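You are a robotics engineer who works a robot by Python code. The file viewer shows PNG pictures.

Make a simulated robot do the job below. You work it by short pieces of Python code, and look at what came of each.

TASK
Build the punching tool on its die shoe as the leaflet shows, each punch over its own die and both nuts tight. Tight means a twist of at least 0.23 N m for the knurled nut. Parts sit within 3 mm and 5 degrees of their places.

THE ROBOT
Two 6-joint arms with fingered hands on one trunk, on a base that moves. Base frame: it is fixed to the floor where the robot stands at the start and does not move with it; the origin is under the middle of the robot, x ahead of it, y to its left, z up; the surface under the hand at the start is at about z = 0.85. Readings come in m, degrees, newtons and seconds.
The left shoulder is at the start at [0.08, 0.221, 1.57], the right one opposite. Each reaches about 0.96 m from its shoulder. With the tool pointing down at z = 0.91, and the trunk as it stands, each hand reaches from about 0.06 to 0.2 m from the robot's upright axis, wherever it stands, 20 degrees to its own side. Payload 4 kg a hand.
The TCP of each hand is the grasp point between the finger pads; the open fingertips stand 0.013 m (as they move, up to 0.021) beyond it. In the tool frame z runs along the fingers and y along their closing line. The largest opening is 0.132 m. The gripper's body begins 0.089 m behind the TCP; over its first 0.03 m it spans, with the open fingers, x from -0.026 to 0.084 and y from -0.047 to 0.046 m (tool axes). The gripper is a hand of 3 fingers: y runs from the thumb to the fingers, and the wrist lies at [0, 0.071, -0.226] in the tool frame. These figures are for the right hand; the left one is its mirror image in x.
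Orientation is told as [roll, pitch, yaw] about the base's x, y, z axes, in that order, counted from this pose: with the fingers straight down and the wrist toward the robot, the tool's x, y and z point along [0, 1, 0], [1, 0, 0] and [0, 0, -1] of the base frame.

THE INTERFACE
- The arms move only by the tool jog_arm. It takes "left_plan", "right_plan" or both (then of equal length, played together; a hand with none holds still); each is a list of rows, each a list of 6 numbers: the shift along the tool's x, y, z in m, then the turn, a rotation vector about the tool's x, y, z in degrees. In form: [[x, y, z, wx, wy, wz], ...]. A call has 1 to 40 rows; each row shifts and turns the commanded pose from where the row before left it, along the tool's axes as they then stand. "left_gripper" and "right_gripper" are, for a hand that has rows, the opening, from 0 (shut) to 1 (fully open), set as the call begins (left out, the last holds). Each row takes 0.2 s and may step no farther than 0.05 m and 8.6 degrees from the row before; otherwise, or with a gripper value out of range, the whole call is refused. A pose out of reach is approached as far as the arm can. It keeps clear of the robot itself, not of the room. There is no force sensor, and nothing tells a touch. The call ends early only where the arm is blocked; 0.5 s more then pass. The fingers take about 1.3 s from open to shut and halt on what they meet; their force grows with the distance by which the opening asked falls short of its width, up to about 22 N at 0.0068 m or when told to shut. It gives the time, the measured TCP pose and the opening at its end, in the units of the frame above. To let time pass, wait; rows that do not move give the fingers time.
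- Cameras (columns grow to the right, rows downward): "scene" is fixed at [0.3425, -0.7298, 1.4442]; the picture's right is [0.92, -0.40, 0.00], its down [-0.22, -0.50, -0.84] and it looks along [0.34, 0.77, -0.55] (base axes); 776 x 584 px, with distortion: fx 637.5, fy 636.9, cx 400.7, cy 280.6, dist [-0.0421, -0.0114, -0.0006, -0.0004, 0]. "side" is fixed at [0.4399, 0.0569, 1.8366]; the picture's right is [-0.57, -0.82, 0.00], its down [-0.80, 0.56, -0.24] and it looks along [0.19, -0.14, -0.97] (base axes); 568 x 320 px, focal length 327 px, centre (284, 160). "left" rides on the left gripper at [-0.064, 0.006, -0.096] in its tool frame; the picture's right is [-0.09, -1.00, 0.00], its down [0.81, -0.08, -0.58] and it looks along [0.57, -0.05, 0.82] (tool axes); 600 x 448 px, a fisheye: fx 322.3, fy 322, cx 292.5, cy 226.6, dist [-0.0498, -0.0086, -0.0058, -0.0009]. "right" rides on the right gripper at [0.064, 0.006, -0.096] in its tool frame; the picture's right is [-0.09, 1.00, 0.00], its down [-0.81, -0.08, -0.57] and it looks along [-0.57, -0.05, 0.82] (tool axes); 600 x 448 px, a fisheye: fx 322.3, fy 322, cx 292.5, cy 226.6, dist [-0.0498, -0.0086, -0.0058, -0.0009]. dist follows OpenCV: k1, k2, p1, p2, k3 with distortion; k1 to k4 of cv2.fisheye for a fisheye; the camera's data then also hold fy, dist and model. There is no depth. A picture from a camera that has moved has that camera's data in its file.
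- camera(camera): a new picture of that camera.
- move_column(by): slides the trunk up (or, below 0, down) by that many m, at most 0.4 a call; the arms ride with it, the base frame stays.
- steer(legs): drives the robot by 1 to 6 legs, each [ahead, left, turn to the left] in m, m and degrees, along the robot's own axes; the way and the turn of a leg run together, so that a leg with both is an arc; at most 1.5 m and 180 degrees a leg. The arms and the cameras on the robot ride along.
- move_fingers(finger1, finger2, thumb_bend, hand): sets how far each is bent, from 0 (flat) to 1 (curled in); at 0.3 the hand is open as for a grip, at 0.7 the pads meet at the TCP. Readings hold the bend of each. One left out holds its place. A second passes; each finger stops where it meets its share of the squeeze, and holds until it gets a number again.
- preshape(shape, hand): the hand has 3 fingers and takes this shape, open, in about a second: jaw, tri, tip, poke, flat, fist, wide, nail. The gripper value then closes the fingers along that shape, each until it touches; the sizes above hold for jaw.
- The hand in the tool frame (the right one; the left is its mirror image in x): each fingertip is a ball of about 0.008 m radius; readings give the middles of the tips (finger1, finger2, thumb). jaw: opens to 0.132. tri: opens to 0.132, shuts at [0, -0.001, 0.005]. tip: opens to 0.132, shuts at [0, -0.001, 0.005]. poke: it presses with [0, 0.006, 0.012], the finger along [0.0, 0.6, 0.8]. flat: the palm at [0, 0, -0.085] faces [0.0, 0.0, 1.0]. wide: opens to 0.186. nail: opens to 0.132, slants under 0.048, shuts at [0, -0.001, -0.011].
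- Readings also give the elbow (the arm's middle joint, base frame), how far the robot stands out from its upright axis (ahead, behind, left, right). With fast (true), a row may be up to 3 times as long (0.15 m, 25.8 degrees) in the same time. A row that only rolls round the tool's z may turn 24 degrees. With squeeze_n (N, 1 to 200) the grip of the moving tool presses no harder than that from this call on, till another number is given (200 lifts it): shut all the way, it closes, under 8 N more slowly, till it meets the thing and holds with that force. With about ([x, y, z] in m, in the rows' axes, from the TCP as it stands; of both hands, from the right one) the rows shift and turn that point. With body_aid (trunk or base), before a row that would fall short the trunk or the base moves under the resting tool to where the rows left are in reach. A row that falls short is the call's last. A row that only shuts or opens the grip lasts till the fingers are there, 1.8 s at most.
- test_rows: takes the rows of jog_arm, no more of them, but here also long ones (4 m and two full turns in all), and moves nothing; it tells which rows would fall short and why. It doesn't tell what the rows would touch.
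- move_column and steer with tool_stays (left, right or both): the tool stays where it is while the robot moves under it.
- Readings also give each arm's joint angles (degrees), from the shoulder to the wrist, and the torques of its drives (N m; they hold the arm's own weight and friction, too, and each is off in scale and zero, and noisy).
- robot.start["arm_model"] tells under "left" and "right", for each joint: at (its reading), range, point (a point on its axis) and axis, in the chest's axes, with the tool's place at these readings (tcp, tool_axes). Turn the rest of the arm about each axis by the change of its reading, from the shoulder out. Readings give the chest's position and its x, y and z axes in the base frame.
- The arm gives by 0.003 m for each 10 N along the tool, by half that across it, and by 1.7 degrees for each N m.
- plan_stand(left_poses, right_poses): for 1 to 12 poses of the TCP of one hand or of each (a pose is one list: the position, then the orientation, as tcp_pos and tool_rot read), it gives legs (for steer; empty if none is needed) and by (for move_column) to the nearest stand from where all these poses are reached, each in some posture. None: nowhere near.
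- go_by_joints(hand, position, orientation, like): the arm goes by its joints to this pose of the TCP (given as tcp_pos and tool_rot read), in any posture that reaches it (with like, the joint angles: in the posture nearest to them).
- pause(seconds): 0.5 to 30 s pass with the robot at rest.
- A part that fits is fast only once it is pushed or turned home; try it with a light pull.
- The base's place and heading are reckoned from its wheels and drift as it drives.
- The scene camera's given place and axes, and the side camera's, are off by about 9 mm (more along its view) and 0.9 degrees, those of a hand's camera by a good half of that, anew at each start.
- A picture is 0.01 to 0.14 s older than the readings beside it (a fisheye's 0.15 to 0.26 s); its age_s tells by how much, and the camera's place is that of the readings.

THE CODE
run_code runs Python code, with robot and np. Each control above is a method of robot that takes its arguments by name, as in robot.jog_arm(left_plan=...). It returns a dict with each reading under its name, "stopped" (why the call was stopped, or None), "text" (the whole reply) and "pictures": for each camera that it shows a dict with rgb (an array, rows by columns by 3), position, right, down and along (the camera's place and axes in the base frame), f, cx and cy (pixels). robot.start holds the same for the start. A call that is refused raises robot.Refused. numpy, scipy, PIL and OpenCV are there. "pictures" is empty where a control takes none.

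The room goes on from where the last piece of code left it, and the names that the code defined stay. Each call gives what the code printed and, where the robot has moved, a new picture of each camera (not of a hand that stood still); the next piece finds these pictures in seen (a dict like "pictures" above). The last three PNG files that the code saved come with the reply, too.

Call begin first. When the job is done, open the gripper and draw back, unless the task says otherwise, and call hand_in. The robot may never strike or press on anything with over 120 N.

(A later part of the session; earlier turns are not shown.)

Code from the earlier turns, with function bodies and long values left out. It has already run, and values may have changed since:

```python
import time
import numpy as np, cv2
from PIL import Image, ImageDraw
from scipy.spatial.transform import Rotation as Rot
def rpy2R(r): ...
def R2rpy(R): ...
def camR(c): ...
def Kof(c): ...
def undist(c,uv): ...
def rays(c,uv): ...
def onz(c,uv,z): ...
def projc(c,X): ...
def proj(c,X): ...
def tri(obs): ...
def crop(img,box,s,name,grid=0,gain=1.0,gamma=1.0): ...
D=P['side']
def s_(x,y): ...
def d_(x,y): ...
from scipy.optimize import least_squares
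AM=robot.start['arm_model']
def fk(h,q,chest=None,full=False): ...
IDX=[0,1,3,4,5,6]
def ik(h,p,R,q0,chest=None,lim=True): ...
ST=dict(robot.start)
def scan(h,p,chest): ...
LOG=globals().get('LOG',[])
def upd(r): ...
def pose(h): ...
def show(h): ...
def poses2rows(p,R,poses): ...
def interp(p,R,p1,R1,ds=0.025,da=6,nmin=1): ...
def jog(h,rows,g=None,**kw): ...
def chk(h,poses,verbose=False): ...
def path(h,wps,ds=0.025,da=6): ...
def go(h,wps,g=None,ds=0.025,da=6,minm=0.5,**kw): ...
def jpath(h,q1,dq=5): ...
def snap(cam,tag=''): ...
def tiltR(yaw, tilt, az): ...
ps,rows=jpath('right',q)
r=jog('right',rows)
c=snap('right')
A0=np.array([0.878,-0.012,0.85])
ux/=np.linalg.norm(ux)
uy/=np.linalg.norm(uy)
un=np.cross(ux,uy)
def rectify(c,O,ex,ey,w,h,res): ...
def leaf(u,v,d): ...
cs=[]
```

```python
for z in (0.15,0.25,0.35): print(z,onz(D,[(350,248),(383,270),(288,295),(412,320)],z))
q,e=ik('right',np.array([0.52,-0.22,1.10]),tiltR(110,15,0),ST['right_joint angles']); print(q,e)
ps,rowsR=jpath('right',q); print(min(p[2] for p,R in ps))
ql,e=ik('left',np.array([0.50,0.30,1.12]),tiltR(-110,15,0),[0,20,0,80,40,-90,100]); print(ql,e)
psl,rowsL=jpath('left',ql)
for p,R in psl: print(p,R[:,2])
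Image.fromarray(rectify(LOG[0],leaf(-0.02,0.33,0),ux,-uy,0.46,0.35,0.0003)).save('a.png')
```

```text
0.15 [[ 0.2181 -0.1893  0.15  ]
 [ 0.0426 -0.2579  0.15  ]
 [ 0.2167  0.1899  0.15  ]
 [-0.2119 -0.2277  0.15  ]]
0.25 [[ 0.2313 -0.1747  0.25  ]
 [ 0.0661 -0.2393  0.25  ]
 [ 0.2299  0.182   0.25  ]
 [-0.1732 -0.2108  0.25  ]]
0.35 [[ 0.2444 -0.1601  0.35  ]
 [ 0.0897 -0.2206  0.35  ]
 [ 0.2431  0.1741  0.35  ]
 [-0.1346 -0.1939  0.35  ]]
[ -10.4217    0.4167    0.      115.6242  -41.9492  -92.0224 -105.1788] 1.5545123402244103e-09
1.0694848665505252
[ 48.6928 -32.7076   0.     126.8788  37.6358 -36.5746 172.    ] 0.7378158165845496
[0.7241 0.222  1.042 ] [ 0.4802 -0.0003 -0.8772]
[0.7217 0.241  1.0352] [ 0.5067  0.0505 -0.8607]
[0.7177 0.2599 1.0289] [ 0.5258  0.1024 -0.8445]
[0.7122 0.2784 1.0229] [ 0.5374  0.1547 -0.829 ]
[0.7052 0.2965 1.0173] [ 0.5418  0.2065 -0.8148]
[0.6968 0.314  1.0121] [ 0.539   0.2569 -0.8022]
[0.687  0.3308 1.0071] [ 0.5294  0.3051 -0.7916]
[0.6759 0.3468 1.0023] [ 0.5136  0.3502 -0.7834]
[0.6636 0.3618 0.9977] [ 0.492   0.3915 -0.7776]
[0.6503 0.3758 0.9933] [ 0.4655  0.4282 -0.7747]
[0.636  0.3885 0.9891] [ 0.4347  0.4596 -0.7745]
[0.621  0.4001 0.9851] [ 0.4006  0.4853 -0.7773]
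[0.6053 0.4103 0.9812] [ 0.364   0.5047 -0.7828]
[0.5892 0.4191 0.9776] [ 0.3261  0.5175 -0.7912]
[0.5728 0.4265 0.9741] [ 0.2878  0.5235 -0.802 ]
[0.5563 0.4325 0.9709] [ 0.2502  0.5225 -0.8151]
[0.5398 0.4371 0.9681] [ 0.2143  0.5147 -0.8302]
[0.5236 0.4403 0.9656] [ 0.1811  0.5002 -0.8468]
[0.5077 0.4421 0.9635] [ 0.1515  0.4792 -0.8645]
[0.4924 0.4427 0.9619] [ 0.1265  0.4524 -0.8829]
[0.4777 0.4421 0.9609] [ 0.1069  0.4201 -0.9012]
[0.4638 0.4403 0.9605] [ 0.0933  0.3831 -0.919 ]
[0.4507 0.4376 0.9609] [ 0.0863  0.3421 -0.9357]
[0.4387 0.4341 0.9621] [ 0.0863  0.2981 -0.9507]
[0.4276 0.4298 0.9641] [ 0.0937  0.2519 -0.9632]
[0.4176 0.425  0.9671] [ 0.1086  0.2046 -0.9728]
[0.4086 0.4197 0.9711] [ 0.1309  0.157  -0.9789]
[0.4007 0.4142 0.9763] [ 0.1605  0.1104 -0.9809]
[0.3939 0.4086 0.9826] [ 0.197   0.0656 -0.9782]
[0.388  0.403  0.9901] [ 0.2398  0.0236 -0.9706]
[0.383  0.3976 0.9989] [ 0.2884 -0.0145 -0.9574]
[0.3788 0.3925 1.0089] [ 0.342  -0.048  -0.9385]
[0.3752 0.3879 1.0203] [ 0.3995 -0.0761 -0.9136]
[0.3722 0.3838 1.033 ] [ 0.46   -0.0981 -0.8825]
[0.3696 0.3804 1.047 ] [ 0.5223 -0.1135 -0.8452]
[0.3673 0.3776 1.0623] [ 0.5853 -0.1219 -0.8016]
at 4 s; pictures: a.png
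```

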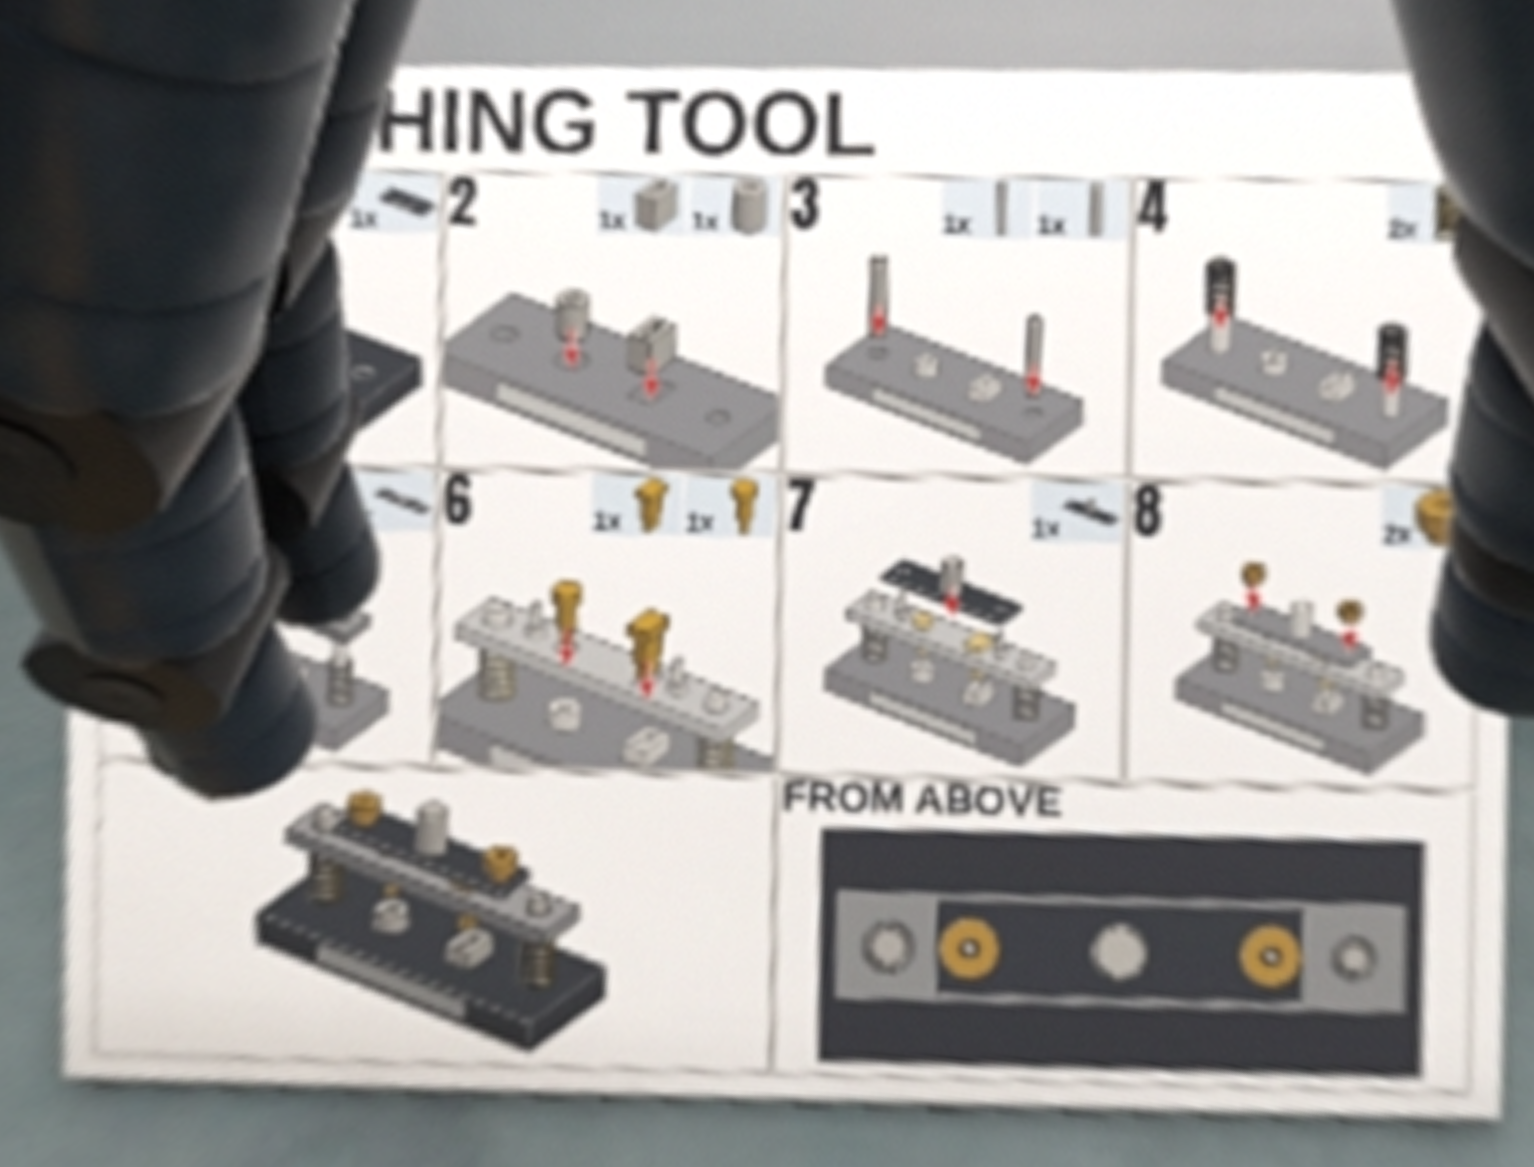

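```python
ql,e=ik('left',np.array([0.52,0.30,1.12]),tiltR(-110,15,0),q); print(ql,e)
psl,rowsL=jpath('left',ql)
print(min(p[2] for p,R in psl), psl[len(psl)//2][0])
if e<1e-3 and min(p[2] for p,R in psl)>1.0:
    jog('right',rowsR); r=jog('left',rowsL); show('right'); show('left'); print(r['stands out'])
```

```text
[   1.8148    0.7315    0.      118.8895  -36.2488  -87.9365 -115.8481] 1.2515258372231557e-10
1.0420413613821564 [0.6644 0.2273 1.0689]
right t 12.8 p [0.5237, -0.2227, 1.0965] r [-14.0, 4.9, 109.1] w 0.1321 q [-10.3, 0.5, 0.0, 115.0, -42.0, -91.7, -104.8] tq [-0.82, 9.04, 0.13, 6.94, -0.52, 0.46, -0.15]
left t 12.8 p [0.5235, 0.2994, 1.1175] r [14.0, 5.0, -109.1] w 0.1319 q [2.0, 0.9, 0.0, 118.4, -36.3, -87.9, -115.7] tq [-0.74, 13.13, -2.02, 5.57, -0.3, 0.76, 0.31]
[0.563, 0.29, 0.385, 0.306]
at 13 s; pictures: scene, right, left, side
```

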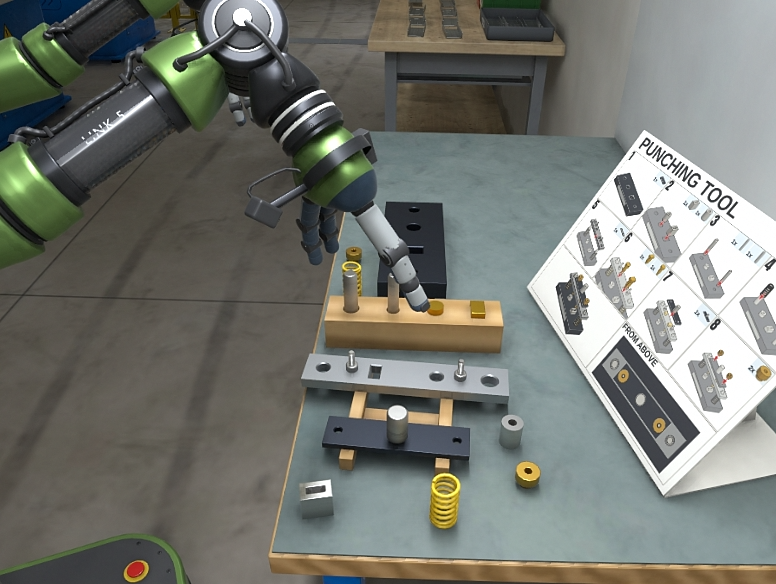

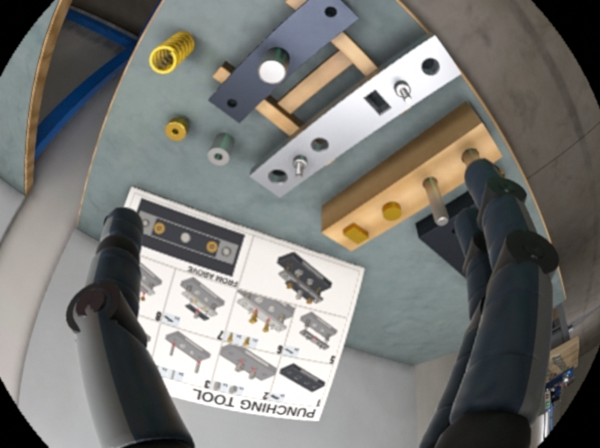

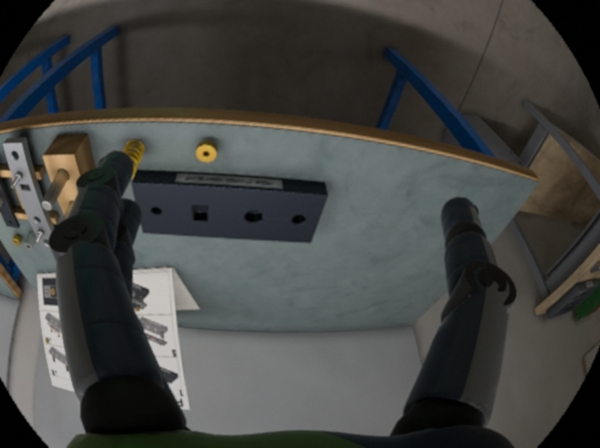

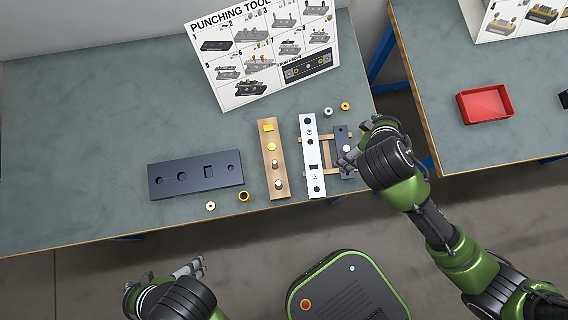

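```python
e1=np.array([np.cos(np.radians(-25)),np.sin(np.radians(-25)),0]); e2=np.array([-e1[1],e1[0],0]); O=np.array([0.3796,-0.3139,0])
def B(d,l,z): return O+d*e1+l*e2+np.array([0,0,z])
def yawset(h,p,chest,head):
    ok=[]; q=np.array([0,25,0,70,-30,-70,-100.])
    sg=1 if h=='right' else -1
    for y in range(220,10,-15):
        q1,e=ik(h,p,rpy2R([0,0,sg*y+head]),[0,25,0,70,-30,-70,-min(y,150)],chest)
        if e<2e-3 and q1[3]>15: ok.append(y)
    return (min(ok),max(ok)) if ok else None
T={'rdie':(.043,.051,.875),'odie':(.263,.152,.875),'sprB':(.179,.045,.9),'nutB':(.274,.096,.86),'punch':(.23,.352,.91),'pilhi':(.051,.352,1.04),'hold':(.133,.235,.88),'shoeC':(.138,.585,1.03),'shoeL':(.138,.685,.96),'shoeLhi':(.138,.685,1.06),'nut1':(.138,.515,.99),'nut2':(.138,.655,.99),'nutA':(.037,.558,.86)}
for d,l,zc in ((-0.38,0.55,1.57),(-0.38,0.5,1.585),(-0.42,0.52,1.52)):
    ch=(B(d+0.006,l,zc),Rot.from_euler('z',-25,degrees=True).as_matrix())
    print(d,l,zc,{k:yawset('right',B(*v),ch,-25) for k,v in T.items()})
```

```text
-0.38 0.55 1.57 {'rdie': (25, 220), 'odie': (115, 145), 'sprB': (55, 130), 'nutB': None, 'punch': (70, 175), 'pilhi': (100, 175), 'hold': (25, 160), 'shoeC': (100, 190), 'shoeL': (100, 205), 'shoeLhi': (115, 205), 'nut1': (85, 190), 'nut2': (70, 205), 'nutA': (25, 205)}
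-0.38 0.5 1.585 {'rdie': (25, 220), 'odie': (130, 160), 'sprB': (55, 145), 'nutB': None, 'punch': (85, 175), 'pilhi': (100, 175), 'hold': (25, 160), 'shoeC': (100, 205), 'shoeL': (145, 205), 'shoeLhi': (85, 205), 'nut1': (85, 190), 'nut2': (100, 205), 'nutA': (25, 205)}
-0.42 0.52 1.52 {'rdie': (25, 220), 'odie': (115, 160), 'sprB': (55, 145), 'nutB': None, 'punch': (70, 175), 'pilhi': (100, 175), 'hold': (25, 160), 'shoeC': (115, 190), 'shoeL': (115, 205), 'shoeLhi': (100, 205), 'nut1': (100, 190), 'nut2': (85, 205), 'nutA': (55, 205)}
at 13 s; pictures: none, as the robot has not moved
```

```python
r=upd(robot.steer(legs=[[0,0,-25],[0.0,0.415,0],[0.105,0,0]])); print(r['text'])
```

```text
time: 18.4
left_tcp_pos: [0.8715, 0.3793, 1.119]
left_tool_rot: [14.2, 5.1, -134.7]
left_grip_width: 0.1319
left_shape: jaw
left_bend: [0.3, 0.3, 0.3]
left_fingertips: [[-0.0113, 0.074, 0.004], [0.0115, 0.0741, 0.0052], [0.0009, -0.0751, 0.0039]]
left_joint angles: [2.0, 0.7, 0.0, 118.7, -36.1, -87.5, -116.0]
left_joint torques: [-0.66, 13.84, -1.95, 5.95, -0.27, 0.92, 0.42]
left_elbow: [0.4784, 0.4783, 1.197]
right_tcp_pos: [0.6508, -0.0936, 1.097]
right_tool_rot: [-14.0, 5.1, 84.2]
right_grip_width: 0.1321
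right_shape: jaw
right_bend: [0.3, 0.3, 0.3]
right_fingertips: [[0.012, 0.0743, 0.0051], [-0.0117, 0.0735, 0.0051], [0.0004, -0.0748, 0.0041]]
right_joint angles: [-10.3, 0.4, 0.0, 115.2, -42.0, -91.8, -104.8]
right_joint torques: [-0.03, 10.26, 0.01, 7.07, -0.53, 0.61, -0.16]
right_elbow: [0.2913, 0.0821, 1.1965]
trunk travel left (down, up): [-0.823, 0.017]
robot x, y, heading: [0.2744, 0.3298, -25.0]
stands out: [0.561, 0.29, 0.384, 0.307]
chest position: [0.2733, 0.3286, 1.5701]
chest axes: [[0.9061, -0.4231, -0.0007], [0.4231, 0.9061, 0.0], [0.0006, -0.0003, 1.0]]
at 18 s; pictures: scene, right, left, side
```

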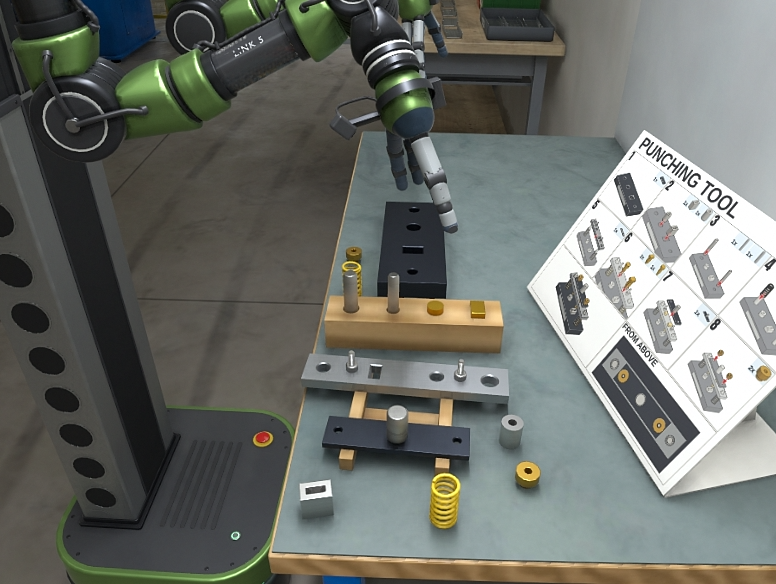

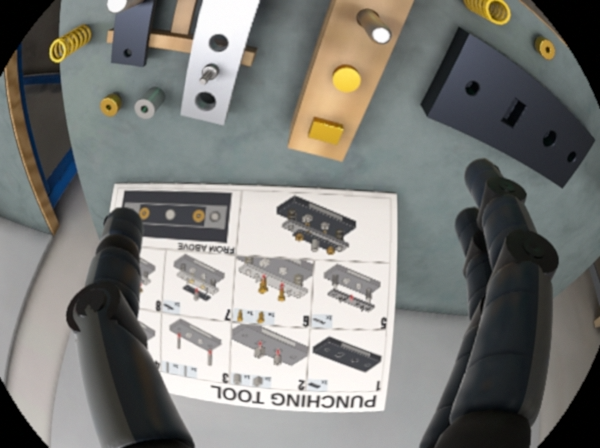

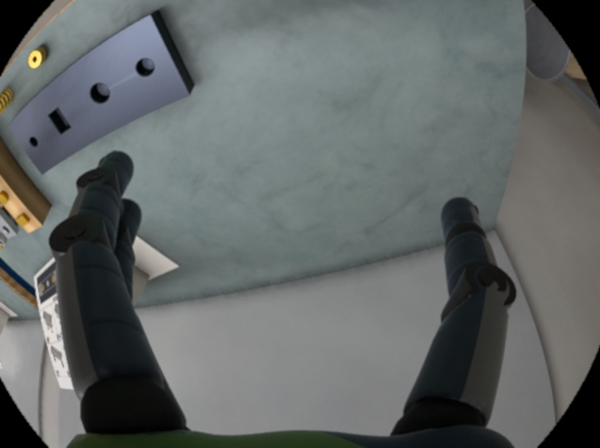

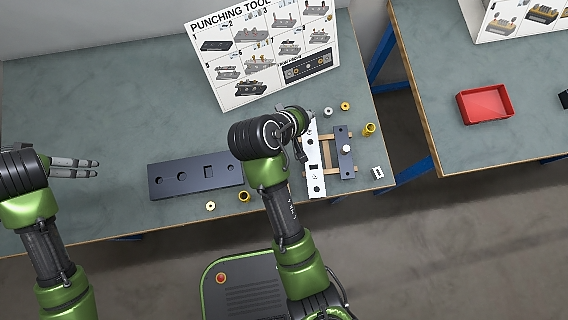

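```python
def RR(yaw,tilt=0,az=0): return tiltR(yaw-25,tilt,az-25)
def toB(p): p=np.array(p)-O; return np.stack([p@e1,p@e2,p[...,2]],-1)
views=[((.16,.58,1.02),RR(120)),((.16,.60,.97),RR(105,8,0)),((.14,.60,.97),RR(150)),((.14,.62,.98),RR(195)),((.10,.55,1.0),RR(170,15,90)),
 ((.20,.55,1.0),RR(90,5,0)),((.16,.40,1.03),RR(140)),((.22,.36,1.02),RR(100,5,0)),((.18,.24,1.0),RR(90)),((.14,.2,1.0),RR(140)),((.24,.16,.99),RR(110,10,-30)),((.12,.08,1.0),RR(80)),((.08,.08,.99),RR(130))]
q=ST['right_joint angles']
p,R=pose('right')
for v,Rv in views:
    ps=interp(p,R,B(*v),Rv); p,R=B(*v),Rv
    w=1e9
    for pp,RRr in ps:
        q,e=ik('right',pp,RRr,q,lim=False); rg=np.array(AM['right']['range']); w=min(w,np.minimum(q-rg[:,0],rg[:,1]-q)[IDX].min() if e<5e-3 else -99)
    print(v,round(w,1),np.round(q))
```

```text
(0.16, 0.58, 1.02) 14.1 [ -38.   24.    0.   73.  -40. -100.  -88.]
(0.16, 0.6, 0.97) 15.0 [-41.  26.   0.  61. -41. -99. -63.]
(0.14, 0.6, 0.97) 18.1 [ -41.   17.    0.   74.  -38.  -79. -106.]
(0.14, 0.62, 0.98) 19.2 [ -38.   13.    0.   82.  -17.  -59. -153.]
(0.1, 0.55, 1.0) 23.3 [ -30.   -1.    0.  102.  -15.  -64. -132.]
(0.2, 0.55, 1.0) 8.4 [ -33.   30.    0.   59.  -37. -107.  -61.]
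(0.16, 0.4, 1.03) 9.9 [ -18.    6.    0.   99.  -33.  -83. -124.]
(0.22, 0.36, 1.02) 19.6 [-13.  18.   0.  81. -41. -95. -91.]
(0.18, 0.24, 1.0) 19.1 [  1.  14.   0.  83. -40. -96. -96.]
(0.14, 0.2, 1.0) 22.9 [  11.    1.    0.  100.  -20.  -66. -148.]
(0.24, 0.16, 0.99) 30.0 [   8.   16.    0.   78.  -41.  -68. -109.]
(0.12, 0.08, 1.0) 25.6 [  21.   12.    0.   87.  -39.  -89. -104.]
(0.08, 0.08, 0.99) 15.3 [  29.   -1.    0.  101.  -15.  -62. -157.]
at 18 s; pictures: none, as the robot has not moved
```

```python
def settle(): upd(robot.pause(seconds=0.5))
SV=[]
for v,Rv in views:
    r=go('right',[(B(*v),Rv)],ds=0.03,da=7); settle(); c=snap('right','survey'); SV.append(c)
    p,R=pose('right'); print(c['id'],toB(p),np.round((p-B(*v))*1000,1),np.round(np.degrees(Rot.from_matrix(R@Rv.T).as_rotvec()),2), (np.array(c['position'])-p)@R, c['age_s'])
def sheet(cs,name,n=3):
    rows=[]
    ims=[c['rgb'] for c in cs]
    while len(ims)%n: ims.append(np.zeros_like(ims[0]))
    Image.fromarray(np.vstack([np.hstack(ims[i:i+n]) for i in range(0,len(ims),n)])).save(name)
sheet(SV[:6],'a.png'); sheet(SV[6:],'b.png')
```

```text
1 [0.162  0.58   1.0206] [ 1.8 -0.8  0.6] [ 0.   0.  -0.2] [ 0.0631  0.007  -0.0969] 0.238
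2 [0.162  0.6024 0.9692] [ 2.8  1.3 -0.8] [0.07 0.02 0.14] [ 0.0655  0.0056 -0.0963] 0.234
3 [0.1396 0.598  0.9692] [-1.2 -1.6 -0.8] [ 0.03 -0.22 -0.4 ] [ 0.0646  0.0075 -0.0959] 0.262
4 [0.1381 0.6206 0.9792] [-1.5  1.4 -0.8] [0.17 0.38 0.4 ] [ 0.0632  0.0051 -0.0973] 0.256
5 [0.0991 0.5491 1.0001] [-1.2 -0.4  0.1] [-0.39 -0.07  0.18] [ 0.0629  0.0054 -0.0982] 0.251
6 [0.2022 0.5496 0.9995] [ 1.8 -1.2 -0.5] [ 0.4  -0.08 -0.3 ] [ 0.0645  0.0064 -0.0971] 0.243
7 [0.1596 0.4004 1.0308] [-0.2  0.5  0.8] [-0.23 -0.22  0.1 ] [ 0.0631  0.0056 -0.0986] 0.237
8 [0.2196 0.3613 1.0204] [0.2 1.3 0.4] [-0.17  0.28  0.13] [ 0.0629  0.0056 -0.0982] 0.23
9 [0.1784 0.2384 0.999 ] [-2.2 -0.7 -1. ] [ 0.27 -0.13 -0.1 ] [ 0.0628  0.0058 -0.0969] 0.259
10 [0.1406 0.2008 1.    ] [0.9 0.5 0. ] [-0.45  0.01 -0.3 ] [ 0.0625  0.0054 -0.0971] 0.253
11 [0.2405 0.1599 0.988 ] [ 0.4 -0.3 -2. ] [ 0.52 -0.28  0.06] [ 0.0623  0.0064 -0.0983] 0.231
12 [0.1192 0.0796 1.0025] [-0.9  0.   2.5] [-0.11  0.2   0.1 ] [ 0.0632  0.0059 -0.0973] 0.242
13 [0.0817 0.0816 0.988 ] [ 2.2  0.7 -2. ] [0.17 0.15 0.  ] [ 0.0644  0.0066 -0.0965] 0.261
at 51 s; pictures: scene, right, side, a.png, b.png
```

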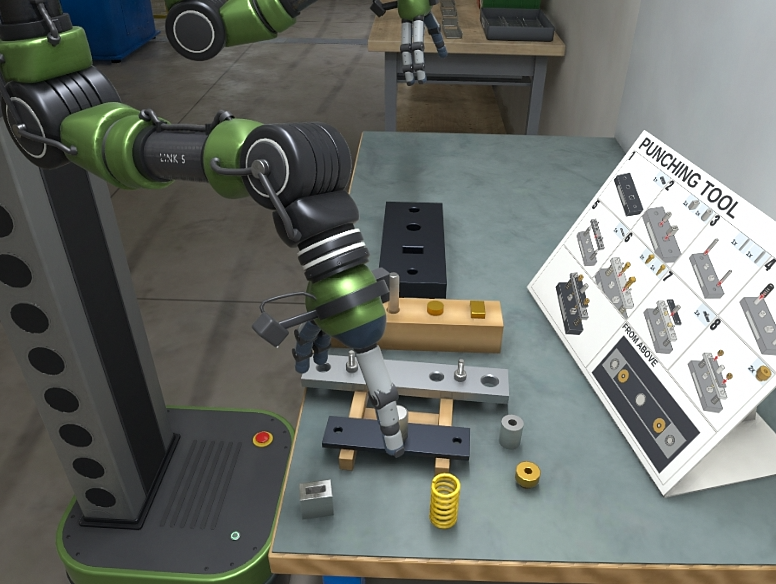

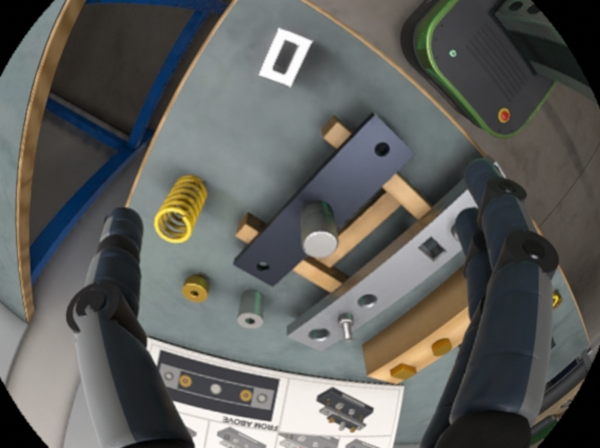

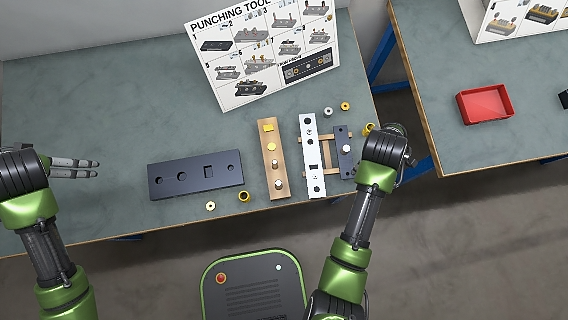

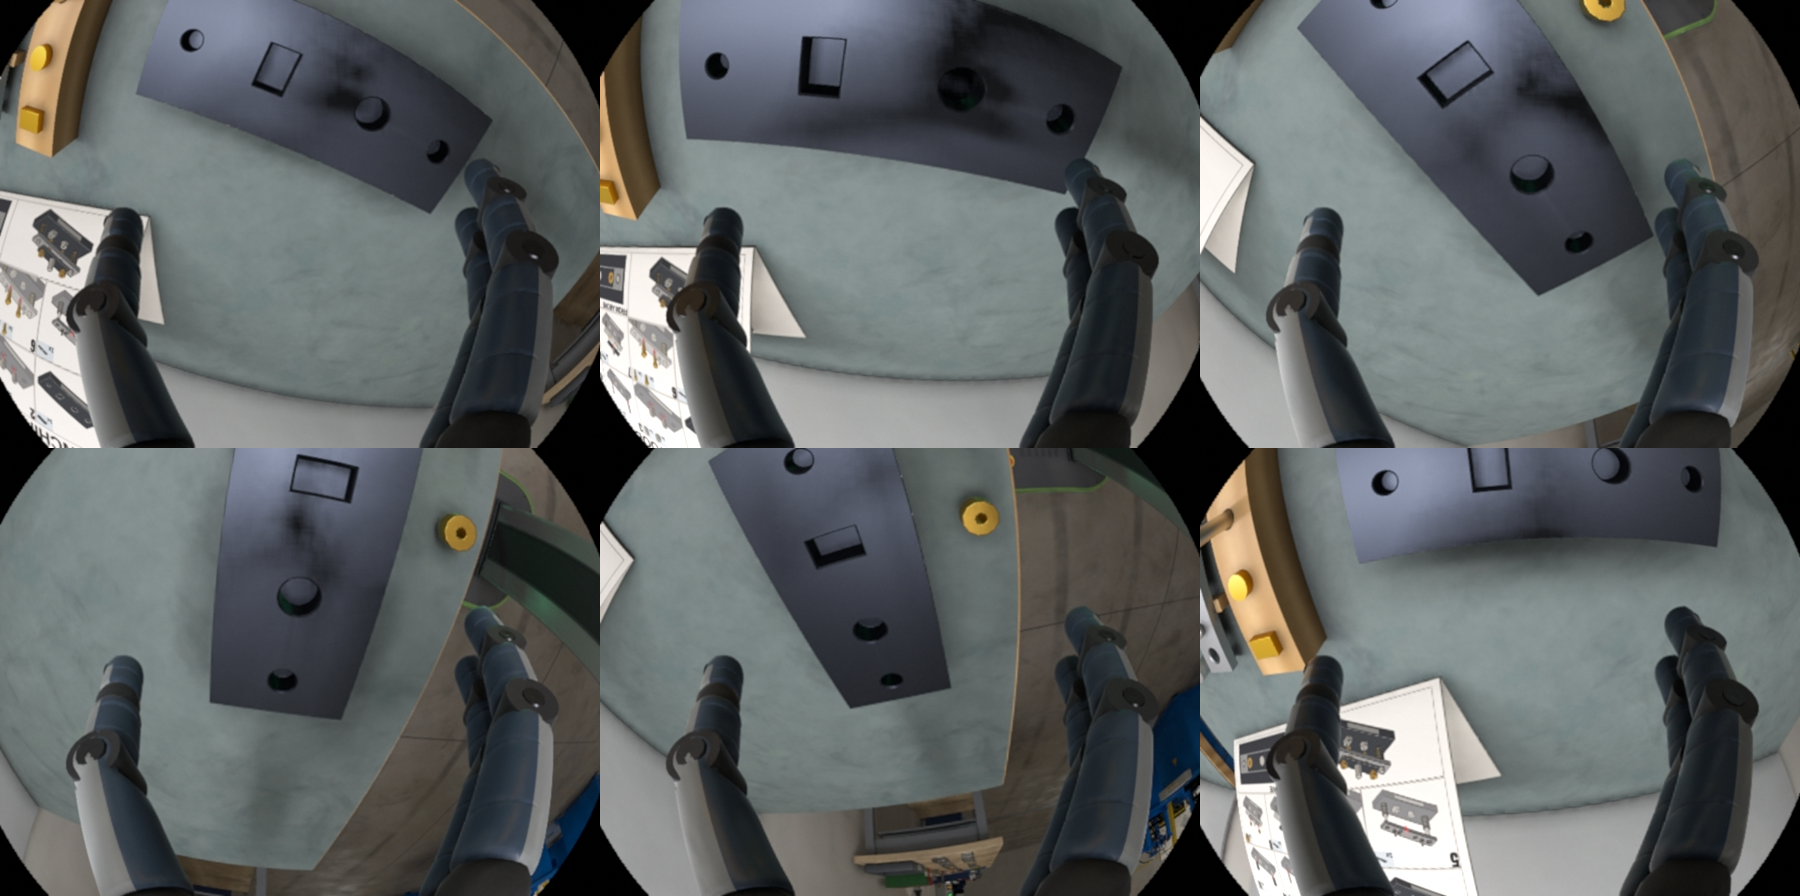

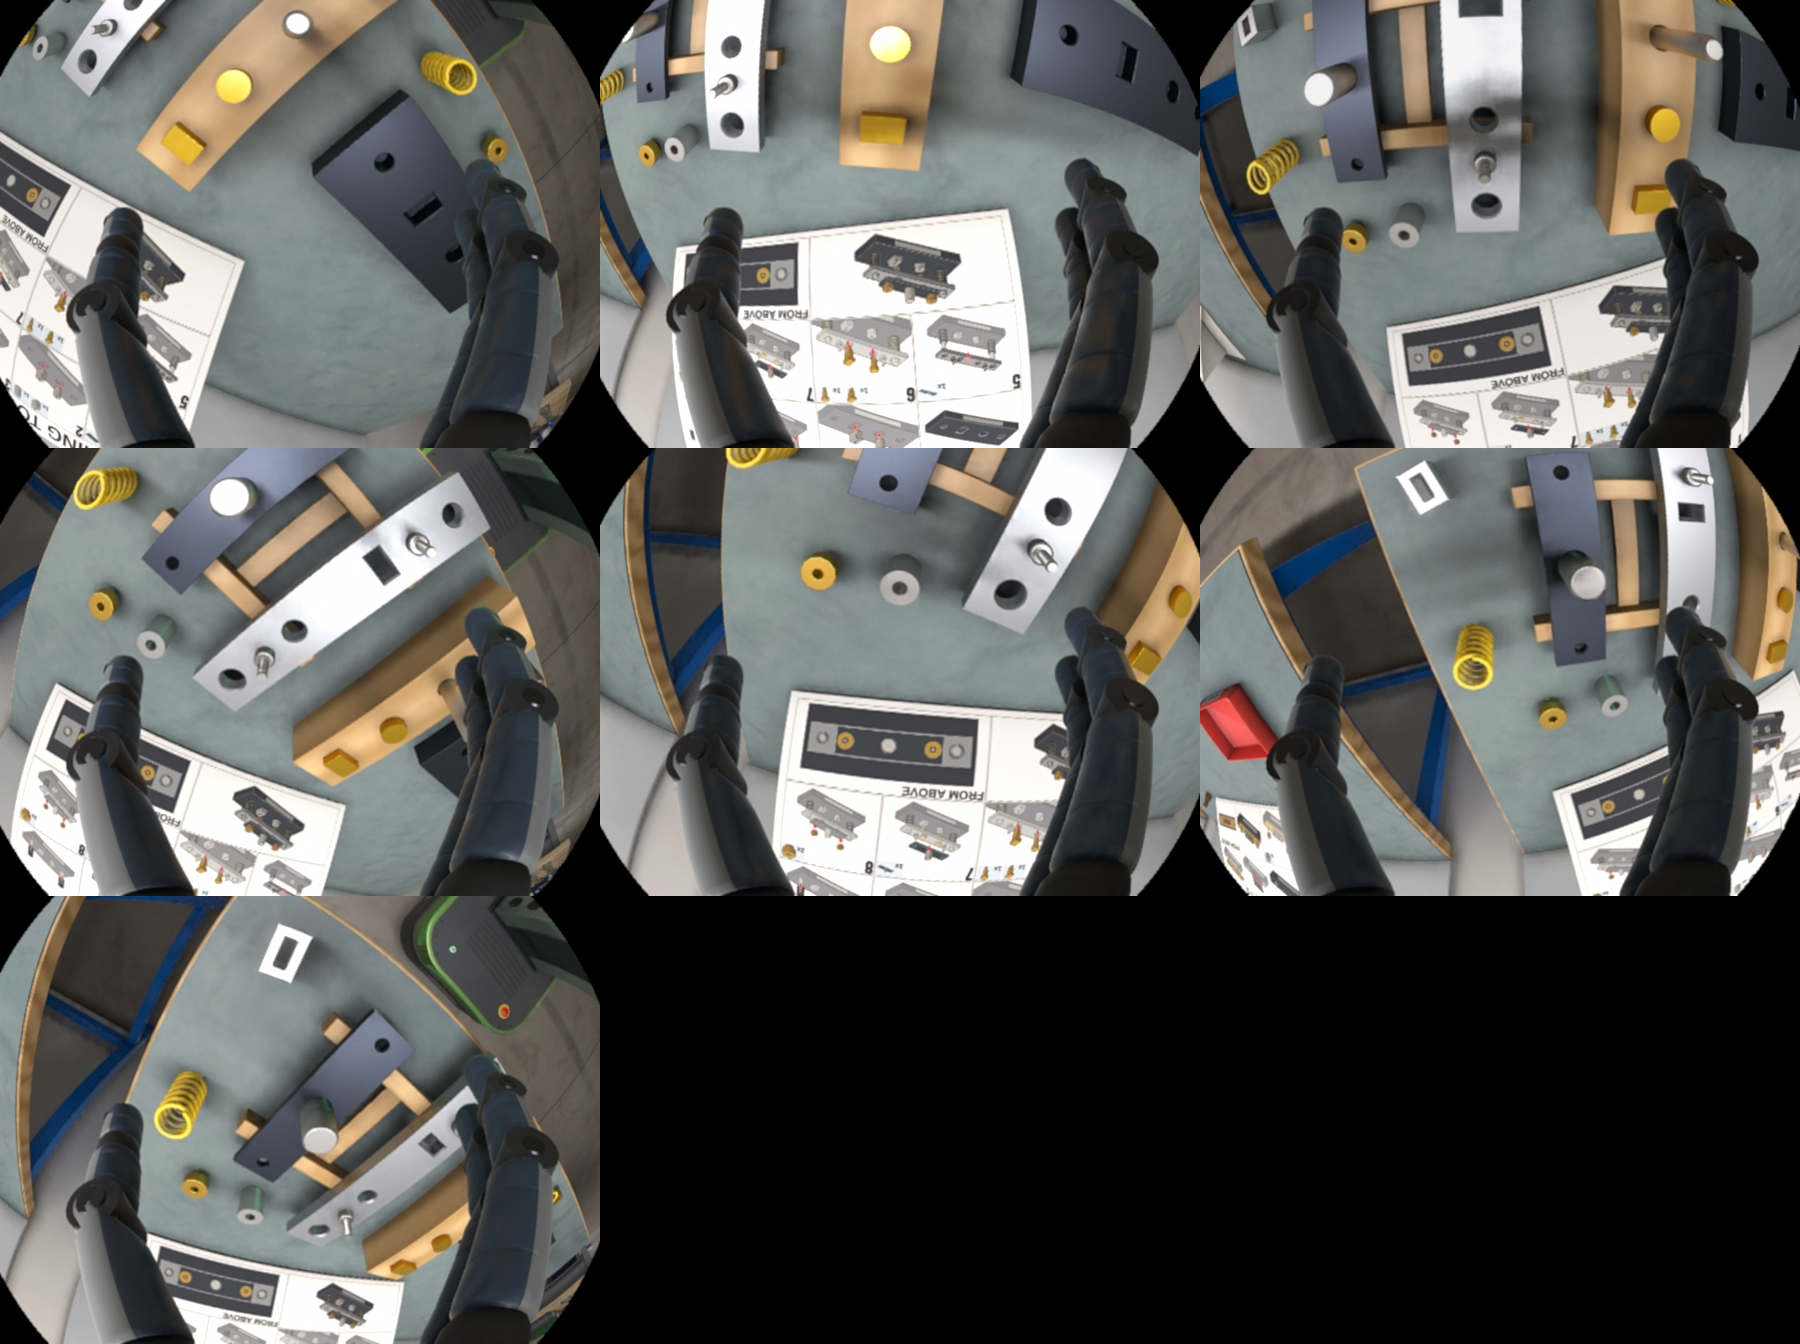

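```python
M={1:dict(h1=(192,40),rp=(372,113),h2=(437,151),cRB=(137,93),cLB=(430,213),cLF=(492,120),pr=(41,56),pq=(30,121)),
2:dict(h1=(717,66),rp=(961,88),h2=(1060,118),cRB=(687,138),cLF=(1121,67)),
3:dict(rp=(1532,174),h2=(1578,242),cRB=(1297,27),cLB=(1539,295),cLF=(1652,237)),
4:dict(rp=(298,596),h2=(282,680),cLB=(210,702),cLF=(341,719),nutA=(460,533)),
5:dict(h1=(798,460),rp=(870,629),h2=(891,680),cRB=(709,461),cLB=(850,708),cLF=(950,688),nutA=(981,517)),
6:dict(h1=(1385,482),rp=(1610,464),h2=(1691,478),cRB=(1360,563),cLB=(1717,547),pr=(1239,584),pq=(1265,645)),
7:dict(h1=(383,160),cRB=(313,166),cLB=(451,311),pr=(233,86),pq=(183,144),pil1=(297,24),nutA=(498,150),Hb=(87,61)),
8:dict(h1=(1068,34),pr=(890,44),pq=(883,129),Hr=(731,46),Hb=(731,125),od=(674,149),nutB=(648,154),T2=(649,87)),
9:dict(Hr=(1484,119),Hb=(1486,205),od=(1404,235),nutB=(1354,240),T2=(1357,164),sh=(1319,90),pr=(1665,125),pil1=(1714,49),h1=(1759,91),sprB=(1259,180),qd=(1246,27)),
10:dict(Hr=(294,629),Hb=(232,677),od=(151,645),nutB=(101,606),T2=(172,562),sh=(230,498),pr=(394,730),sprB=(89,491)),
11:dict(nutB=(818,573),od=(899,588),Hr=(1057,511),Hb=(1010,594),T2=(888,483),pr=(1181,600)),
12:dict(qd=(1423,487),T1=(1561,472),T2=(1580,648),sh=(1588,582),nutB=(1553,718),od=(1614,704),sprB=(1473,671)),
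13:dict(qd=(286,953),T1=(382,1045),T2=(263,1162),sh=(321,1139),nutB=(195,1188),od=(250,1216),sprB=(174,1121),Hr=(367,1196),Hb=(318,1230))}
M={i:{k:(v[0]%600,v[1]%448) for k,v in m.items()} for i,m in M.items()}
names=sorted({k for m in M.values() for k in m})
X0=np.array([tri([(LOG[i],m[k]) for i,m in M.items() if k in m])[0] for k in names])
def corr(c,x,base=None):
    p,R=(np.array(c['position']),camR(c)) if base is None else base
    R2=R@Rot.from_rotvec(x[3:6]).as_matrix(); d=dict(c); d['position']=p+R@x[:3]; d['right'],d['down'],d['along']=R2.T; return d
def tcp_of(c,h=None):
    h=h or c['cam']; return np.array(c['st'][h+'_tcp_pos']),rpy2R(c['st'][h+'_tool_rot'])
# nominal mount, averaged
tm=np.mean([(np.array(c['position'])-tcp_of(c)[0])@tcp_of(c)[1] for c in SV],0)
Rm=Rot.from_matrix([tcp_of(c)[1].T@camR(c) for c in SV]).mean().as_matrix(); print(tm,Rm.T)
print([np.round(np.degrees(Rot.from_matrix(tcp_of(c)[1].T@camR(c)@Rm.T).as_rotvec()),2).tolist() for c in SV])
for mode in ('cam','tcp'):
    def f(x):
        X=x[6:].reshape(-1,3); out=[]
        for i,m in M.items():
            p,R=tcp_of(LOG[i]); c=corr(LOG[i],x[:6],None if mode=='cam' else (p+R@tm,R@Rm))
            out.append((proj(c,X[[names.index(k) for k in m]])-np.array(list(m.values()))).ravel())
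        return np.concatenate(out)
    r=least_squares(f,np.r_[np.zeros(6),X0.ravel()],x_scale=1e-3)
    print(mode,'rms',np.sqrt(np.mean(r.fun**2)),r.x[:3]*1000,np.degrees(r.x[3:6]))
    if mode=='cam': HE=r.x[:6].copy(); PT=dict(zip(names,r.x[6:].reshape(-1,3)))
for k in names: print(k,toB(PT[k]))
```

```text
[ 0.0635  0.006  -0.0973] [[-0.0922  0.9957  0.0002]
 [-0.815  -0.0753 -0.5745]
 [-0.572  -0.0531  0.8185]]
[[0.01, 0.01, 0.04], [-0.08, -0.02, 0.03], [0.03, -0.01, -0.17], [0.11, -0.03, -0.0], [0.15, -0.11, 0.02], [0.04, -0.01, -0.09], [-0.05, 0.1, -0.01], [-0.14, 0.02, -0.05], [-0.15, -0.02, 0.04], [-0.15, -0.01, 0.09], [0.16, 0.06, -0.03], [-0.1, 0.06, 0.01], [0.17, -0.03, 0.13]]
cam rms 1.0732015390703162 [-3.1545 -2.97    0.0277] [-0.7804  0.3384 -0.4515]
tcp rms 1.0172961985327755 [-3.0748 -5.3124  0.6688] [-1.0173  0.1071 -0.4621]
Hb [0.2424 0.2267 0.8854]
Hr [0.1748 0.2317 0.8845]
T1 [0.0592 0.1406 0.8738]
T2 [0.1985 0.13   0.8787]
cLB [0.1874 0.7324 0.8816]
cLF [0.0797 0.7281 0.8844]
cRB [0.1923 0.4514 0.8748]
h1 [0.1368 0.4844 0.8784]
h2 [0.1335 0.6992 0.8812]
nutA [0.0326 0.5605 0.8686]
nutB [0.2786 0.0964 0.8694]
od [0.2649 0.156  0.8851]
pil1 [0.1119 0.3508 0.9605]
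pq [0.2336 0.352  0.9059]
pr [0.1725 0.3521 0.9069]
qd [0.0464 0.0484 0.8831]
rp [0.1344 0.6323 0.8791]
sh [0.1286 0.135  0.9148]
sprB [0.1839 0.0448 0.9031]
at 51 s; pictures: none, as the robot has not moved
```

```python
lib4 = r'''
def fingermask(h):
    m=np.ones((448,600),np.uint8)
    if h=='right':
        cv2.fillPoly(m,[np.array([(100,200),(145,200),(152,330),(205,448),(85,448),(58,310)]),np.array([(460,152),(500,152),(570,255),(550,448),(410,448),(455,310),(450,205)])],0)
    else:
        cv2.fillPoly(m,[np.array([(100,145),(140,145),(148,210),(145,320),(195,420),(390,420),(435,300),(435,192),(482,192),(522,285),(505,448),(65,448),(42,230)])],0)
    yy,xx=np.mgrid[:448,:600]; m[np.hypot(xx-292.5,yy-226.6)>315]=0; m[:3]=0;m[-3:]=0;m[:,:3]=0;m[:,-3:]=0
    return m
def rectmaps(c,Oo,ex,ey,w,h,res):
    xs=np.arange(0,w,res); ys=np.arange(0,h,res)
    X=Oo+xs[None,:,None]*ex+ys[:,None,None]*ey
    uv=proj(c,X.reshape(-1,3)).reshape(len(ys),len(xs),2).astype(np.float32)
    V=X-np.array(c['position']); dist=np.linalg.norm(V,axis=2); cosi=np.abs(V@np.cross(ex,ey))/dist
    return uv,dist,cosi
def planetracks(cams,Oo,ex,ey,w,h,res,table,step=28,hw=24,sr=10,thr=0.7,maxgsd=0.0016):
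    ims=[]
    for c in cams:
        uv,dist,cosi=rectmaps(c,Oo,ex,ey,w,h,res)
        m=fingermask(c['cam']); rgb=c['rgb'].astype(np.float32)
        if table:
            b=cv2.GaussianBlur(rgb,(0,0),1.0); gr=b[...,1]/(b[...,0]+1); gb=b[...,1]/(b[...,2]+1)
            t=((gr>1.04)&(gr<1.3)&(gb>0.96)&(gb<1.15)&(b[...,1]>50)).astype(np.uint8)
            m=m*cv2.erode(cv2.morphologyEx(t,cv2.MORPH_CLOSE,np.ones((3,3))),np.ones((7,7)))
        g=np.log(cv2.remap(rgb.mean(2),uv[...,0],uv[...,1],cv2.INTER_CUBIC).clip(5,300))
        mm=(cv2.remap(m,uv[...,0],uv[...,1],cv2.INTER_NEAREST)>0)&(dist/322/np.sqrt(cosi+1e-6)<maxgsd)&(cosi>0.4)
        mf=mm.astype(np.float32)
        bl=lambda s: cv2.GaussianBlur(g*mf,(0,0),s)/(cv2.GaussianBlur(mf,(0,0),s)+1e-4)
        ims.append(((bl(1.3)-bl(6))*mf,mm,dist/np.sqrt(cosi+1e-6)))
    tracks=[]; H,W=ims[0][0].shape; e=hw+sr
    for y in range(e,H-e,step):
        for x in range(e,W-e,step):
            vs=[i for i,(g,m,d) in enumerate(ims) if m[y-hw-3:y+hw+4,x-hw-3:x+hw+4].all()]
            if len(vs)<2: continue
            vs.sort(key=lambda i:ims[i][2][y,x]); T=ims[vs[0]][0][y-hw:y+hw+1,x-hw:x+hw+1]
            gy,gx=np.gradient(T); ev=np.linalg.eigvalsh([[np.sum(gx*gx),np.sum(gx*gy)],[np.sum(gx*gy),np.sum(gy*gy)]])
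            if ev[0]<0.2*ev[1] or (not table and T.std()<0.03): continue
            tr={vs[0]:proj(cams[vs[0]],Oo+x*res*ex+y*res*ey)[0]}
            for i in vs[1:]:
                s=cv2.matchTemplate(ims[i][0][y-e:y+e+1,x-e:x+e+1],T,cv2.TM_CCOEFF_NORMED); j,k=np.unravel_index(s.argmax(),s.shape)
                if s[j,k]<thr or min(j,k)==0 or max(j,k)==2*sr: continue
                gv=np.array([s[j,k+1]-s[j,k-1],s[j+1,k]-s[j-1,k]])/2; hxy=(s[j+1,k+1]+s[j-1,k-1]-s[j+1,k-1]-s[j-1,k+1])/4
                dd=-np.linalg.solve([[s[j,k+1]+s[j,k-1]-2*s[j,k],hxy],[hxy,s[j+1,k]+s[j-1,k]-2*s[j,k]]],gv)
                if np.abs(dd).max()>1: continue
                tr[i]=proj(cams[i],Oo+(x+k-sr+dd[0])*res*ex+(y+j-sr+dd[1])*res*ey)[0]
            if len(tr)>1: tracks.append((Oo+x*res*ex+y*res*ey,tr))
    return tracks
'''
open('lib4.py','w').write(lib4); exec(lib4)
cams=[corr(c,HE) for c in SV]
t0=time.time()
TT=planetracks(cams,B(0,0,0.85),e2,e1,1.0,0.55,0.0006,True)
TL=planetracks(cams,leaf(0,0.32,0),ux,-uy,0.44,0.32,0.0006,False,sr=16)
print(len(TT),len(TL),time.time()-t0)
print([sum(i in t for _,t in TT) for i in range(13)],[sum(i in t for _,t in TL) for i in range(13)])
```

```text
274 141 8.110838890075684
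[153, 129, 111, 113, 65, 133, 67, 54, 53, 37, 60, 15, 7] [39, 0, 0, 0, 0, 23, 36, 105, 70, 54, 73, 13, 17]
at 51 s; pictures: none, as the robot has not moved
```

```python
from scipy.sparse import lil_matrix
def BA(SV,TT,TL,M,HE0,prior='both',fixhe=False):
    n=len(SV); obs=[]
    allT=[(X,t,0) for X,t in TT]+[(X,t,1) for X,t in TL]
    ids=[c['id'] for c in SV]
    for k in names:
        t={ids.index(i):np.array(m[k],float) for i,m in M.items() if k in m and i in ids}
        if len(t)>1: allT.append((PT[k],t,2))
    for j,(X,t,ty) in enumerate(allT):
        for i,uv in t.items(): obs.append((i,j,*uv,ty))
    obs=np.array(obs); oi=obs[:,0].astype(int); oj=obs[:,1].astype(int); sg=np.where(obs[:,4]==2,1.0,0.3)
    ty=np.array([a[2] for a in allT]); base=[corr(c,HE0) for c in SV]; X0=np.array([a[0] for a in allT])
    def f(x):
        he=x[:6]; pl=x[6:10]; V=x[10:10+6*n].reshape(n,6); X=X0+x[10+6*n:].reshape(-1,3); res=np.zeros((len(obs),2)); pr=[]
        for i in range(n):
            c=corr(base[i],V[i]); s=oi==i; res[s]=(proj(c,X[oj[s]])-obs[s,2:4])/sg[s,None]
            p,R=tcp_of(SV[i])
            for b,w in ((None,1 if prior!='tcp' else 0),((p+R@tm,R@Rm),1 if prior!='cam' else 0)):
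                c2=corr(SV[i],he,b); pr+=list(w*(c['position']-c2['position'])/0.0008)+list(w*Rot.from_matrix(camR(c)@camR(c2).T).as_rotvec()/np.radians(0.15))
        pz=np.where(ty==0,(X[:,2]-pl[0])/0.0001,np.where(ty==1,((X-A0)@un-pl[1]-pl[2]*((X-A0)@ux)-pl[3]*((X-A0)@uy))/0.0001,0))
        return np.r_[res.ravel(),pr,pz]
    N=10+6*n+3*len(allT); J=lil_matrix((2*len(obs)+12*n+len(allT),N),dtype=int)
    for k in range(len(obs)):
        J[2*k:2*k+2,10+6*oi[k]:16+6*oi[k]]=1; J[2*k:2*k+2,10+6*n+3*oj[k]:13+6*n+3*oj[k]]=1
    for i in range(n): a=2*len(obs)+12*i; J[a:a+12,:6]=1; J[a:a+12,10+6*i:16+6*i]=1
    for j in range(len(allT)): a=2*len(obs)+12*n+j; J[a,6:10]=1; J[a,10+6*n+3*j:13+6*n+3*j]=1
    from scipy.optimize._numdiff import approx_derivative, group_columns
    import scipy.sparse as sp, scipy.sparse.linalg as spl
    J=J.tocsr(); grp=group_columns(J); x=np.zeros(N); x[:6]=HE0; x[6]=0.85
    for it in range(8):
        r0=f(x); Jm=approx_derivative(f,x,method='2-point',abs_step=1e-7,sparsity=(J,grp),f0=r0)
        w=np.ones(len(r0))
        if it>1: w[:2*len(obs)]=1/np.sqrt(1+(r0[:2*len(obs)]/2)**2)
        Jm=sp.diags(w)@Jm; Hh=(Jm.T@Jm+1e-3*sp.eye(N)).tocsc(); x-=spl.spsolve(Hh,Jm.T@(w*r0))
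    r0=f(x); cov=np.array([spl.spsolve(Hh,np.eye(N)[k])[k] for k in range(7)])
    rr=r0[:2*len(obs)].reshape(-1,2)*sg[:,None]
    print('med px',[np.median(np.abs(rr[obs[:,4]==t])) for t in (0,1,2) if (obs[:,4]==t).any()],'he',x[:3]*1e3,np.degrees(x[3:6]),'sd',np.sqrt(cov[:3])*1e3,np.degrees(np.sqrt(cov[3:6])),'planes',x[6:10])
    pr=r0[2*len(obs):2*len(obs)+12*n].reshape(n,12)*np.tile([.8,.8,.8,.15,.15,.15],2)
    X=X0+x[10+6*n:].reshape(-1,3)
    return x[:6],[corr(base[i],x[10+6*i:16+6*i]) for i in range(n)],pr,X[ty==2],x[6:10]
he,cams,pr,X,pl=BA(SV,TT,TL,M,HE)
print(np.round(pr,2)); print(pr.std(0))
for k,x in zip(names,X): print(k,toB(x))
```

```text
med px [np.float64(0.06649868363614075), np.float64(0.02762440077174233), np.float64(0.31906834835925224)] he [-3.7386 -2.1329  1.2416] [-0.2724  0.4566 -0.4935] sd [0.3309 1.4272 1.738 ] [0.0506 0.0499 0.0592] planes [0.8498 0.0021 0.0072 0.0054]
[[ 0.09 -0.79  0.68  0.04 -0.04 -0.03  0.34  0.22  0.3   0.02 -0.03 -0.08]
 [ 0.96 -0.05  0.13 -0.06  0.01  0.01 -0.94 -0.18 -1.12  0.02 -0.02 -0.02]
 [ 0.56  0.44  1.03 -0.08  0.04 -0.05 -1.19  0.97 -0.32 -0.1   0.02  0.12]
 [-0.46 -0.54  0.57 -0.04  0.06  0.03  0.52 -0.49  0.56 -0.03 -0.05  0.03]
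 [-0.44  0.17 -0.54  0.03  0.11 -0.03  0.33  0.05  0.49  0.04 -0.07 -0.09]
 [-0.   -0.79  0.51  0.04 -0.08 -0.15 -0.72 -0.03  0.27 -0.01 -0.07 -0.06]
 [ 0.57  0.56 -0.78  0.03 -0.07  0.11  1.06  0.34  0.57  0.03  0.05  0.12]
 [-0.46  0.61 -0.9  -0.06 -0.   -0.04 -0.13  0.08  0.07  0.08 -0.02  0.02]
 [ 0.19  0.54 -0.56 -0.06  0.05  0.01  0.73  0.03 -0.98  0.07 -0.03 -0.03]
 [-0.85 -0.2   0.44 -0.01  0.02  0.05  0.29 -0.31  0.26  0.13  0.07 -0.04]
 [-0.39 -0.36 -0.95  0.    0.03  0.05  0.65  0.11  0.18 -0.15  0.11  0.06]
 [-0.51  0.05 -0.07 -0.07  0.04 -0.08 -0.33 -0.18 -0.05  0.04  0.03 -0.09]
 [ 0.61 -0.28  0.51  0.08 -0.02  0.14 -0.49  0.01 -0.29 -0.07 -0.1   0.01]]
[0.5361 0.4771 0.6511 0.0515 0.0505 0.0744 0.6712 0.3401 0.5234 0.0736 0.0585 0.0695]
Hb [0.2422 0.2266 0.883 ]
Hr [0.1742 0.2313 0.8826]
T1 [0.0583 0.139  0.8768]
T2 [0.198  0.1294 0.877 ]
cLB [0.188  0.734  0.8779]
cLF [0.0796 0.7288 0.8821]
cRB [0.1912 0.4533 0.8787]
h1 [0.1366 0.4837 0.878 ]
h2 [0.1337 0.6993 0.8794]
nutA [0.0324 0.5591 0.8686]
nutB [0.2779 0.0962 0.8674]
od [0.2644 0.1556 0.8829]
pil1 [0.1122 0.3513 0.9586]
pq [0.2326 0.3523 0.9061]
pr [0.172  0.3517 0.9058]
qd [0.0461 0.0482 0.8831]
rp [0.1345 0.6318 0.8781]
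sh [0.1282 0.1345 0.9138]
sprB [0.1831 0.0448 0.9025]
at 51 s; pictures: none, as the robot has not moved
```

```python
HE=he.copy(); CAM={c['id']:c for c in cams}
tC=tm+Rm@HE[:3]; RC=Rm@Rot.from_rotvec(HE[3:]).as_matrix(); print(tC,RC.T)
def topview(c,d,l,z,w,h,res,gamma=0.6):
    # picture right = -l (robot's right), up = +d
    im=rectify(c,B(d+h/2,l+w/2,z),-e2,-e1,w,h,res)
    return ((im/255.)**gamma*255).astype(np.uint8)
ims=[topview(CAM[i],0.135,0.592,0.879,0.3,0.07,0.0002) for i in (1,2,3,5)]
Image.fromarray(np.vstack(ims)).save('a.png')
# fingertips check
c=SV[1]; ft=np.array(c['st']['right_fingertips']); print(projc(c,(ft-tC)@RC), 0.008/np.linalg.norm(ft-tC,axis=1)*322)
im=crop(c,(0,100,600,330),3,None,gamma=0.7); d=ImageDraw.Draw(im)
for f in ft:
    v=f-tC; v/=np.linalg.norm(v); a=np.cross(v,[0,0,1]); a/=np.linalg.norm(a); b=np.cross(v,a)
    th=np.linspace(0,2*np.pi,30); uv=projc(c,(f+0.008*(np.outer(np.cos(th),a)+np.outer(np.sin(th),b))-tC)@RC)
    for u,w in uv: d.ellipse([(u+.5)*3-1,(w+.5-100)*3-1,(u+.5)*3+1,(w+.5-100)*3+1],fill='red')
im.save('b.png')
```

```text
[ 0.0648  0.0024 -0.095 ] [[-0.0806  0.9967 -0.0014]
 [-0.813  -0.0665 -0.5784]
 [-0.5766 -0.0455  0.8158]]
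[[482.9026 177.0431]
 [470.0781 225.6222]
 [122.9597 227.0328]] [19.2051 17.8003 18.2423]
at 51 s; pictures: a.png, b.png
```

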